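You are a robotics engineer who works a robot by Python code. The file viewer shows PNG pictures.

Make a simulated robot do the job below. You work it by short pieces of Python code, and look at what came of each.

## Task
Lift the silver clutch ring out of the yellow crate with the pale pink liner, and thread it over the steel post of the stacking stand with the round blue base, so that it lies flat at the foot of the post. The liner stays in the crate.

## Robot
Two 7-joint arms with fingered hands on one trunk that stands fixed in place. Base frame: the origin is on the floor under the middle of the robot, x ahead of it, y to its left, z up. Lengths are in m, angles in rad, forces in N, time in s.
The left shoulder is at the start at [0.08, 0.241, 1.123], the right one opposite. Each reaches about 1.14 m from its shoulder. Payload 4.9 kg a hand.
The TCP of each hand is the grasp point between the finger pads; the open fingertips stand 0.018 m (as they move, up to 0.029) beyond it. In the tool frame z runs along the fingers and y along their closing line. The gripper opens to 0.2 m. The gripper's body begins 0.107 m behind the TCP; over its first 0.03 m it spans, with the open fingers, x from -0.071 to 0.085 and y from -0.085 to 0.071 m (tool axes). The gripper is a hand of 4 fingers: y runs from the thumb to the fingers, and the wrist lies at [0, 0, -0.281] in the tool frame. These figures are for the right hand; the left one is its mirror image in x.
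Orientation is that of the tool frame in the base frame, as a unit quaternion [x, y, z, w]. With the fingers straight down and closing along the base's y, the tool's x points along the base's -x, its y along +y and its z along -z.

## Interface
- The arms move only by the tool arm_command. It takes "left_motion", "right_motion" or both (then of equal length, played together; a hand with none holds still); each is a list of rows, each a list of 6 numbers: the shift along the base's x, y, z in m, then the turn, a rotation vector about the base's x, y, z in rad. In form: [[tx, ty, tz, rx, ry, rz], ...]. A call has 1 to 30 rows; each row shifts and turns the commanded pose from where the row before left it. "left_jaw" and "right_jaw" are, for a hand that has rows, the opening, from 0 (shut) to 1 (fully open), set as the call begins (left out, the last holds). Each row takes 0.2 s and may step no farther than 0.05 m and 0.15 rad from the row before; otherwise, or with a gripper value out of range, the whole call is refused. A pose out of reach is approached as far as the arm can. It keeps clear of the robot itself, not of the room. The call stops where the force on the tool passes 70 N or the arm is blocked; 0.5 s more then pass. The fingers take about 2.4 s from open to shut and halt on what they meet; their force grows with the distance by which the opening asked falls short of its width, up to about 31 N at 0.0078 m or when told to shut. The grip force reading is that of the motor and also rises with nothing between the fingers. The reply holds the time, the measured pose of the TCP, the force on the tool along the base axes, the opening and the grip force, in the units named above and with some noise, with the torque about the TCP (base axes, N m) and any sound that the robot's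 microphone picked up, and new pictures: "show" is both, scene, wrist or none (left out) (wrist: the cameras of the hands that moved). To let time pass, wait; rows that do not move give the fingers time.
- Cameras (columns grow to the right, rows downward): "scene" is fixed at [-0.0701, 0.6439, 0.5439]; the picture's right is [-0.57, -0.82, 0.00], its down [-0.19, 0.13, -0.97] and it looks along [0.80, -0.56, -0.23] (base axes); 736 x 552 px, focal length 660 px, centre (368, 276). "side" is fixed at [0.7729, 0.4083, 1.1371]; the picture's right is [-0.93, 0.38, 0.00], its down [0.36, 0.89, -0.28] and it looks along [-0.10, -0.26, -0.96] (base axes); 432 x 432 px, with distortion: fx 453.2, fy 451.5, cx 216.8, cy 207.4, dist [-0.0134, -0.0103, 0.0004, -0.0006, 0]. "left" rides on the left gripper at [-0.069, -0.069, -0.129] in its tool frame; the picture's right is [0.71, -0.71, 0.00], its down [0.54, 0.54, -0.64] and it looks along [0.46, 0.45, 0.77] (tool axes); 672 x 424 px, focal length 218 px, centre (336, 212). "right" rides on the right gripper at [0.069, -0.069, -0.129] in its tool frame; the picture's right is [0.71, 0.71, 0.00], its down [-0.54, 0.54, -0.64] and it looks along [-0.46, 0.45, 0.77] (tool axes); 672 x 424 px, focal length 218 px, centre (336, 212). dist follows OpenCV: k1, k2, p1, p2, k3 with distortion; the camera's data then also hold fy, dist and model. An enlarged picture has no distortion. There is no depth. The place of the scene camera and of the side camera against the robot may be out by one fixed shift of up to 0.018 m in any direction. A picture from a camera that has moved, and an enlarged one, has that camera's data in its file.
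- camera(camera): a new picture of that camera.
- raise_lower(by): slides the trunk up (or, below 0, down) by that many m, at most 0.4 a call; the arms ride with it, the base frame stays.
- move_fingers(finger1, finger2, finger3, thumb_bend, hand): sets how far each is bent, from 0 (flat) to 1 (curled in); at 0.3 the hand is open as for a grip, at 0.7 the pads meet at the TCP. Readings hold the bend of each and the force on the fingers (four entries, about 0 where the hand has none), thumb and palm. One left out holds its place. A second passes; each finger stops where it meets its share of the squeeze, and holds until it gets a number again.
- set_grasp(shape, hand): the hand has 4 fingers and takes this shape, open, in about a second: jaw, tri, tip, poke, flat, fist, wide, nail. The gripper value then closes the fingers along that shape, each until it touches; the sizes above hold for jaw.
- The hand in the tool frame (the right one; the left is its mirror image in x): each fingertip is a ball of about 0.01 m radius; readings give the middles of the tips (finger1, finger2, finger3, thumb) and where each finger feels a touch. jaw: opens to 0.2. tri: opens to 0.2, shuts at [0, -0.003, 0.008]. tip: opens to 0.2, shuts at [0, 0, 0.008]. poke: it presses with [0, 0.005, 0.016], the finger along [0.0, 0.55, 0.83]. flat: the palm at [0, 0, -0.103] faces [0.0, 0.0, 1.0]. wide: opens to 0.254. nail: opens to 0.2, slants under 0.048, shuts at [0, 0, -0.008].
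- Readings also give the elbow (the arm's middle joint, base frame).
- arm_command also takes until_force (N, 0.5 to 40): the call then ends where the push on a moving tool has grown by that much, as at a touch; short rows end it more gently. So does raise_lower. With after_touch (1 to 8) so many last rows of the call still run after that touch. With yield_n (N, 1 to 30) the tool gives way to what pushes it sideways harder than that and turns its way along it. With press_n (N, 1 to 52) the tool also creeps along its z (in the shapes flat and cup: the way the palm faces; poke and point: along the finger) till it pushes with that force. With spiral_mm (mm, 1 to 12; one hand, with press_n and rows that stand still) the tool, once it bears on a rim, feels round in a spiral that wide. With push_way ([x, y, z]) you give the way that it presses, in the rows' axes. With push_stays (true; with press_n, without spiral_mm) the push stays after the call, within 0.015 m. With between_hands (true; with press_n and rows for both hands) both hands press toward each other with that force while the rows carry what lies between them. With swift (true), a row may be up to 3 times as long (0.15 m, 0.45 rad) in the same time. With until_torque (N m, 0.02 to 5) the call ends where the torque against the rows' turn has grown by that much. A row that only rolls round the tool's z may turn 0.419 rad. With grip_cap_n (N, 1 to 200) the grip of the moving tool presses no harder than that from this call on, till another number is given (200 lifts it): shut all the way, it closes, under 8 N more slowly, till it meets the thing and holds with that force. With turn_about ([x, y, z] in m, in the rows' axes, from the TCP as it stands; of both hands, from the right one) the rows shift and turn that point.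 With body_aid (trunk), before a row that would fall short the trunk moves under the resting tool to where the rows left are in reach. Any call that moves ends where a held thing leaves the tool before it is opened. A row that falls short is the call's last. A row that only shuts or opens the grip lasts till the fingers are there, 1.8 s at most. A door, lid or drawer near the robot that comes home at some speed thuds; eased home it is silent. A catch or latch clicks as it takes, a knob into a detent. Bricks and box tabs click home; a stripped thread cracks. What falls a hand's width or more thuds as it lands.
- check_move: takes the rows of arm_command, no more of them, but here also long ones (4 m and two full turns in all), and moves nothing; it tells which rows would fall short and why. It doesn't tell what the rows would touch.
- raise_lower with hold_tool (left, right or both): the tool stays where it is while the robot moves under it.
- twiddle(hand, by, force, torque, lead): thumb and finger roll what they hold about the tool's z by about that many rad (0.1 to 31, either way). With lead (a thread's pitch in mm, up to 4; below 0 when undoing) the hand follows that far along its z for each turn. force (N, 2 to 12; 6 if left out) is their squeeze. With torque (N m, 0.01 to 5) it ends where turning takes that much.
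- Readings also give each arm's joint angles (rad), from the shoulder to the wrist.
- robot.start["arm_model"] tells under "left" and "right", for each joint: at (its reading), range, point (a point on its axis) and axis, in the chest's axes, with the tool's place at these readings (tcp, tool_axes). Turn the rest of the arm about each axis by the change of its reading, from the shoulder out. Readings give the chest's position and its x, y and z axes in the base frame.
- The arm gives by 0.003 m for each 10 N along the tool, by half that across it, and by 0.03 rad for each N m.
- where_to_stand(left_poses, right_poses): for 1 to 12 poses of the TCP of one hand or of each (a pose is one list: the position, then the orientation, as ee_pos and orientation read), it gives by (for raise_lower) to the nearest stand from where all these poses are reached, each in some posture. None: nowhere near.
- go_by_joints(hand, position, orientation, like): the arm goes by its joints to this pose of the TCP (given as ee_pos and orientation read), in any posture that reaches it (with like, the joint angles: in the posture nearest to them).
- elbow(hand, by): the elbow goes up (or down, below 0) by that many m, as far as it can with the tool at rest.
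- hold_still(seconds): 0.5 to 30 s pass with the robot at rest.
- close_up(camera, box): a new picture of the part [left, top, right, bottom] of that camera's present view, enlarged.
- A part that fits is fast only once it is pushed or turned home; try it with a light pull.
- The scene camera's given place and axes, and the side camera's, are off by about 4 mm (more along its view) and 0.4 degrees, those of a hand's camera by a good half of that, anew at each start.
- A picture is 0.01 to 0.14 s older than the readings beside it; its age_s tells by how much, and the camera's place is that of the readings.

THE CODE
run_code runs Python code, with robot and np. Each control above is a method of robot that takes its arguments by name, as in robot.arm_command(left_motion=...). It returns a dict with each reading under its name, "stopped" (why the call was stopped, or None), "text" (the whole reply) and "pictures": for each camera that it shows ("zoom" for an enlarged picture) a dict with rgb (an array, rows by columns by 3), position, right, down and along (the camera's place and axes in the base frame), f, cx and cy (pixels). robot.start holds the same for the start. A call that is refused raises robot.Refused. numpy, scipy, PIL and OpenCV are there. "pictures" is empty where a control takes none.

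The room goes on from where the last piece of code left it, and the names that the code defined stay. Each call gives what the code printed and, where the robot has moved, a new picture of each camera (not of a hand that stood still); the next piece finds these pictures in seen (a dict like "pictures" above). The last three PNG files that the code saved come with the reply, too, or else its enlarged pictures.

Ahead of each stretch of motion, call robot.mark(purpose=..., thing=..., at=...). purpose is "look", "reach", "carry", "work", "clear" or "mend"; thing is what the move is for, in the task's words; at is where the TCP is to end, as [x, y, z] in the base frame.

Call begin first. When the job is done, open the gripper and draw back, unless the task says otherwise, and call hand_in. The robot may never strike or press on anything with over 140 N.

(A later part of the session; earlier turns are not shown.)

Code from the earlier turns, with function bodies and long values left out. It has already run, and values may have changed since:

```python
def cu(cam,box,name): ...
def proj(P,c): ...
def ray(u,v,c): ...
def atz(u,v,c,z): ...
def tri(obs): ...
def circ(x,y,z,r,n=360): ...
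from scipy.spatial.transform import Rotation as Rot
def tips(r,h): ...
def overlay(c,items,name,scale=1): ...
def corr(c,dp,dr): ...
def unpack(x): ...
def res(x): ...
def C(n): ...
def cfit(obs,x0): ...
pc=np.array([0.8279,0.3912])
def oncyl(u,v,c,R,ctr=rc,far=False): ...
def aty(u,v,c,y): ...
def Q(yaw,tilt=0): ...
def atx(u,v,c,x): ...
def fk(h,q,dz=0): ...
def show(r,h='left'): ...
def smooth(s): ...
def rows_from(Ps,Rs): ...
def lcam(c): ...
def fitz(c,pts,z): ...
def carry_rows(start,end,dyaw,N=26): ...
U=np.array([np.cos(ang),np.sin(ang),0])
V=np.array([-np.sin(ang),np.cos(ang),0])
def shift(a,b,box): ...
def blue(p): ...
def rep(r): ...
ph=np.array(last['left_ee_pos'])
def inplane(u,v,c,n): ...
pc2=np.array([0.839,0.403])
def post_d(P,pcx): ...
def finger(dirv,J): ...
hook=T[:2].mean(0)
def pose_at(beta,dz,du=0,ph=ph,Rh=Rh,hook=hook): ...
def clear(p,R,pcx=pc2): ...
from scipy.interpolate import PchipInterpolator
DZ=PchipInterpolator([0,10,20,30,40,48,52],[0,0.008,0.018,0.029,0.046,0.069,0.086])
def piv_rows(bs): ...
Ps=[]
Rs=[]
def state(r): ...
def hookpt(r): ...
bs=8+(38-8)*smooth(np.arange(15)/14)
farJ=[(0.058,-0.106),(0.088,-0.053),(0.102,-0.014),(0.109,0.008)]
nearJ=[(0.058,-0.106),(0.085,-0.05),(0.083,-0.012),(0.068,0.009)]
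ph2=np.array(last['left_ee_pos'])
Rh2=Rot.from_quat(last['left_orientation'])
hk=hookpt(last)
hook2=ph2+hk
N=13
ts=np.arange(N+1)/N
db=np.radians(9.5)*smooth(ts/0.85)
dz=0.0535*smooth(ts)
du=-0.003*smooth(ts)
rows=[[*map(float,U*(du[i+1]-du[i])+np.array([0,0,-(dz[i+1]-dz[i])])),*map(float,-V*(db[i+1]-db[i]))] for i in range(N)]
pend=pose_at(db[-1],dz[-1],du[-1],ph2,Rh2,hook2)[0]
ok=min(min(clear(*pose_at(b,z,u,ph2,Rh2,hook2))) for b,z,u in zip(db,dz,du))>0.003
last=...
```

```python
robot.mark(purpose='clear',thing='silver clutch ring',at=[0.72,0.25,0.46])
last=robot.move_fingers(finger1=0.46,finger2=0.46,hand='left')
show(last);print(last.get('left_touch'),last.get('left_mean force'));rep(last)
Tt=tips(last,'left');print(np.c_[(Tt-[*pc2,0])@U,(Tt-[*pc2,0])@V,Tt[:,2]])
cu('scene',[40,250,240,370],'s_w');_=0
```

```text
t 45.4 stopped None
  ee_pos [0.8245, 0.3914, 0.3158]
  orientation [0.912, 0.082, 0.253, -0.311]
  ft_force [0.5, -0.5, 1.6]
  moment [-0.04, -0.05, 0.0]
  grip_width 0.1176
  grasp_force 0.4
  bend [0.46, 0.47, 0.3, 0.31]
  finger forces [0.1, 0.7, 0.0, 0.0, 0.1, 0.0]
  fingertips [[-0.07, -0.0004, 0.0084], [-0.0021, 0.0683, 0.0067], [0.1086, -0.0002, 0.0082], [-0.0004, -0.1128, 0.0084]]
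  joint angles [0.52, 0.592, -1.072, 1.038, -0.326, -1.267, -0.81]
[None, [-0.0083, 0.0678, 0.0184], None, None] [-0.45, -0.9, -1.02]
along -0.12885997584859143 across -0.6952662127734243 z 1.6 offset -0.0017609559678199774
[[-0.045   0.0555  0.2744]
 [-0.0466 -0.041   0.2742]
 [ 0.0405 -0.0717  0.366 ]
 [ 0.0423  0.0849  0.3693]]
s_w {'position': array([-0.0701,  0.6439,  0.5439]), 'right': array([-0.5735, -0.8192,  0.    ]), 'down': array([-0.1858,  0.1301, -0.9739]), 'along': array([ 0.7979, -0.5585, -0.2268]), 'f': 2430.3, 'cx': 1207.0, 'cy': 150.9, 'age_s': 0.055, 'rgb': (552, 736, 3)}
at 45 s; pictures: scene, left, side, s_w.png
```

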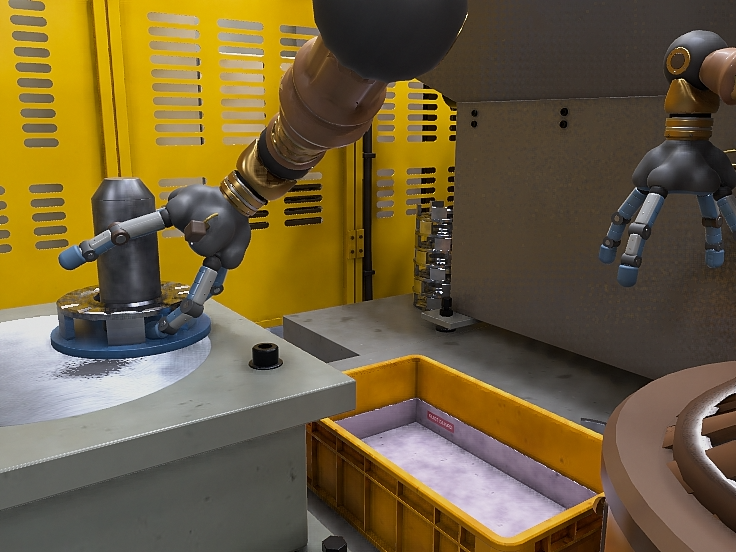

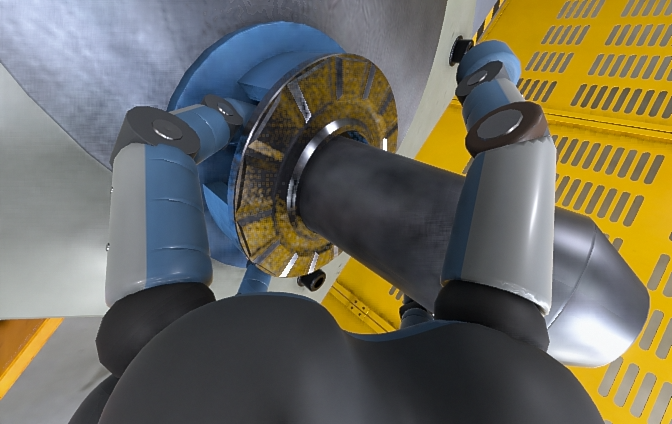

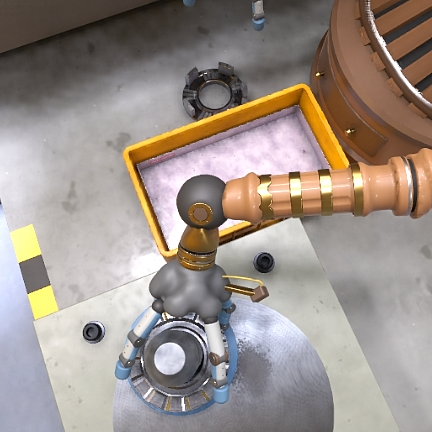

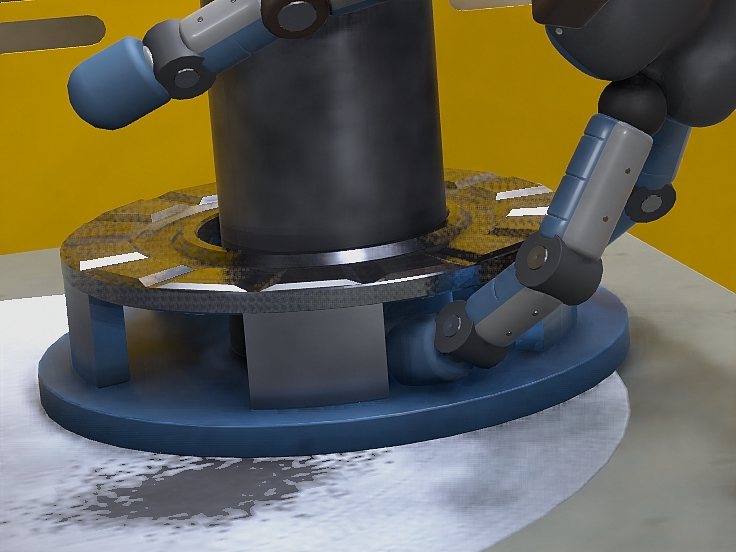

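```python
N=7;ts=np.arange(N+1)/N
Ps=[]
for t in ts:
    b=0.08*smooth(t);Ps.append(-U*b-V*0.005*smooth(b/0.02)+np.array([0,0,0.002*smooth(b/0.01)+0.025*smooth((b-0.042)/0.05)]))
last=robot.arm_command(left_motion=rows_from(Ps,[Rot.identity()]*(N+1)));show(last);print(last.get('left_touch'))
if last['stopped'] is None and np.linalg.norm(last['left_ft_force'])<3 and max(last['left_finger forces'])<1:
    N=10;ts=np.arange(N+1)/N
    Ps=[-U*0.085*smooth(t)+np.array([0,0,0.12*smooth(t/0.9)]) for t in ts]
    rows=rows_from(Ps,[Rot.identity()]*(N+1));c=robot.check_move(left_motion=rows);print(c['text'])
    if 'every row is in reach' in c['text']:
        last=robot.arm_command(left_motion=rows,left_jaw=1.0,show='both');show(last)
cu('scene',[30,165,250,375],'s_end');cu('side',[105,285,255,432],'d_end');cu('side',[110,50,370,280],'d_crate2');_=0
```

```text
n 7 max step 0.018134999908477143 0.0
t 47.3 stopped None
  ee_pos [0.7861, 0.3218, 0.3385]
  orientation [0.912, 0.081, 0.254, -0.311]
  ft_force [-0.1, -0.1, 0.7]
  moment [-0.05, -0.01, 0.01]
  grip_width 0.117
  grasp_force 0.0
  bend [0.46, 0.46, 0.3, 0.31]
  finger forces [0.0, 0.0, 0.1, 0.0, 0.0, 0.0]
  fingertips [[-0.07, -0.0004, 0.0084], [0.0009, 0.0701, 0.0084], [0.1086, -0.0002, 0.0082], [-0.0004, -0.1121, 0.0075]]
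  joint angles [0.531, 0.504, -1.114, 1.244, -0.382, -1.438, -0.808]
None
n 10 max step 0.02355782233070714 0.0
every row is in reach
left fingertips at the last pose, as now bent (base frame): [[0.681, 0.257, 0.416], [0.762, 0.201, 0.415], [0.834, 0.256, 0.508], [0.706, 0.346, 0.511]]
t 49.7 stopped None
  ee_pos [0.7378, 0.253, 0.4586]
  orientation [0.912, 0.081, 0.253, -0.311]
  ft_force [0.1, 0.3, -0.6]
  moment [0.0, 0.01, 0.0]
  grip_width 0.1996
  grasp_force 0.1
  bend [0.3, 0.3, 0.3, 0.3]
  finger forces [0.1, 0.0, 0.1, 0.1, 0.0, 0.0]
  fingertips [[-0.1096, 0.0006, 0.0085], [0.0, 0.1105, 0.0076], [0.1101, -0.0001, 0.0082], [0.0002, -0.1096, 0.0084]]
  joint angles [0.536, 0.466, -1.136, 1.62, -0.415, -1.777, -0.927]
s_end {'position': array([-0.0701,  0.6439,  0.5439]), 'right': array([-0.5735, -0.8192,  0.    ]), 'down': array([-0.1858,  0.1301, -0.9739]), 'along': array([ 0.7979, -0.5585, -0.2268]), 'f': 1735.9, 'cx': 967.3, 'cy': 291.8, 'age_s': 0.04, 'rgb': (552, 736, 3)}
d_end {'position': array([0.7729, 0.4083, 1.1371]), 'right': array([-0.9265,  0.3764,  0.    ]), 'down': array([ 0.3618,  0.8906, -0.2757]), 'along': array([-0.1038, -0.2554, -0.9612]), 'f': 1299.9, 'cx': 321.8, 'cy': -220.6, 'age_s': 0.051, 'rgb': (432, 432, 3)}
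d_crate2 {'position': array([0.7729, 0.4083, 1.1371]), 'right': array([-0.9265,  0.3764,  0.    ]), 'down': array([ 0.3618,  0.8906, -0.2757]), 'along': array([-0.1038, -0.2554, -0.9612]), 'f': 750.0, 'cx': 177.1, 'cy': 286.8, 'age_s': 0.051, 'rgb': (432, 432, 3)}
at 50 s; pictures: scene, left, side, s_end.png, d_end.png, d_crate2.png
```

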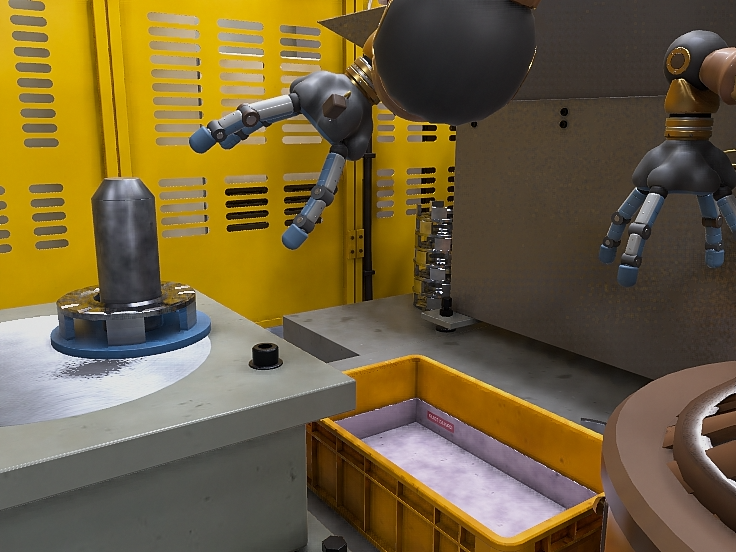

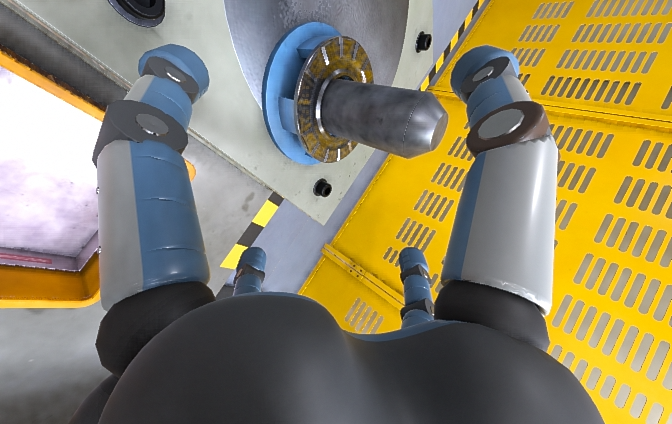

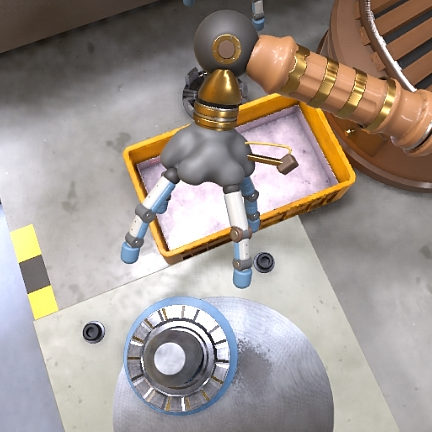

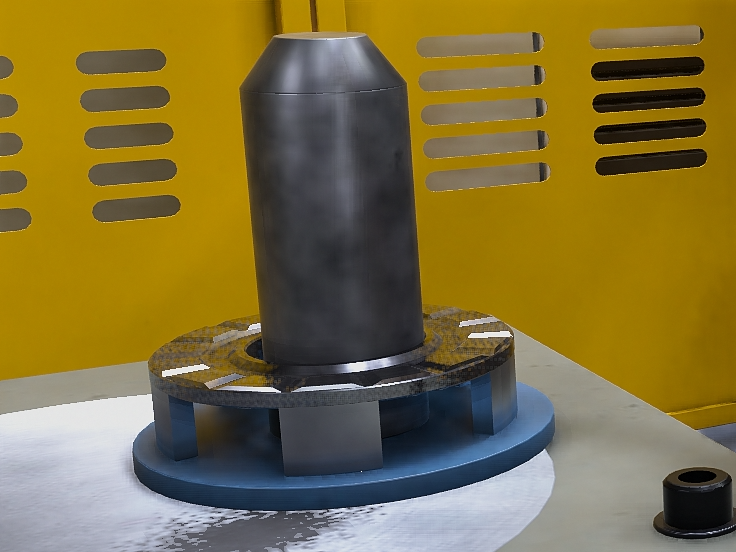

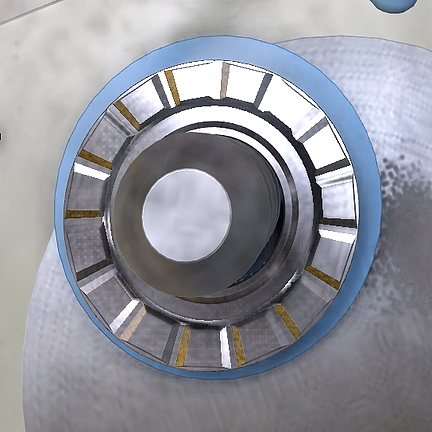

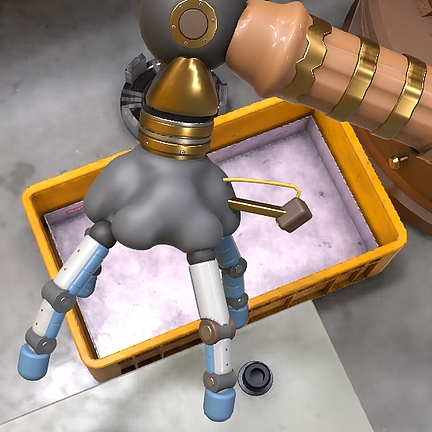

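```python
b=fitz(C('d_end'),[(54,207),(381,207),(218,35),(218,380)],0.259);print('stand',b,'moved',np.linalg.norm(b[0]-pc))
rg=fitz(C('d_end'),[(65,215),(358,215),(212,60),(212,369)],0.301);print('ring',rg)
overlay(C('s_end'),[(circ(*rg[0],0.301,0.0897),'red'),(circ(*rg[0],0.259,0.0897),'lime')],'o1',2)
```

```text
stand (array([0.839, 0.403]), 0.1049) moved 0.016229510898923626
ring (array([0.8408, 0.406 ]), 0.0893)
at 50 s; pictures: o1.png
```

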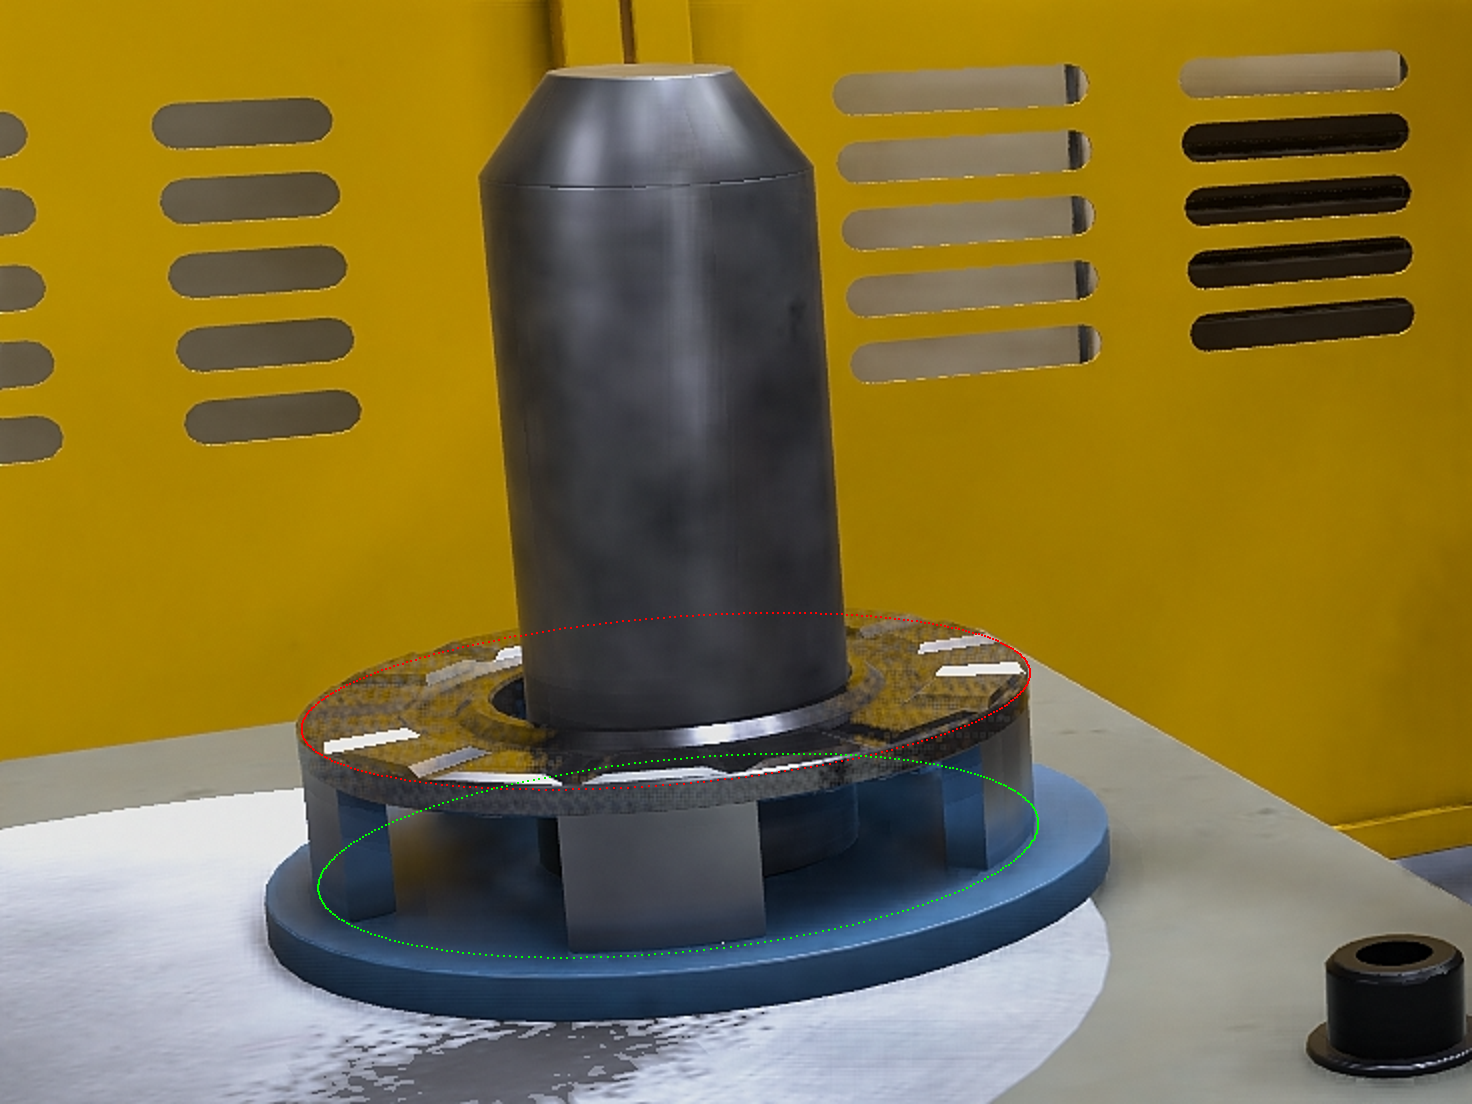

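Request:
hand_in()

```text
Handed in.
```

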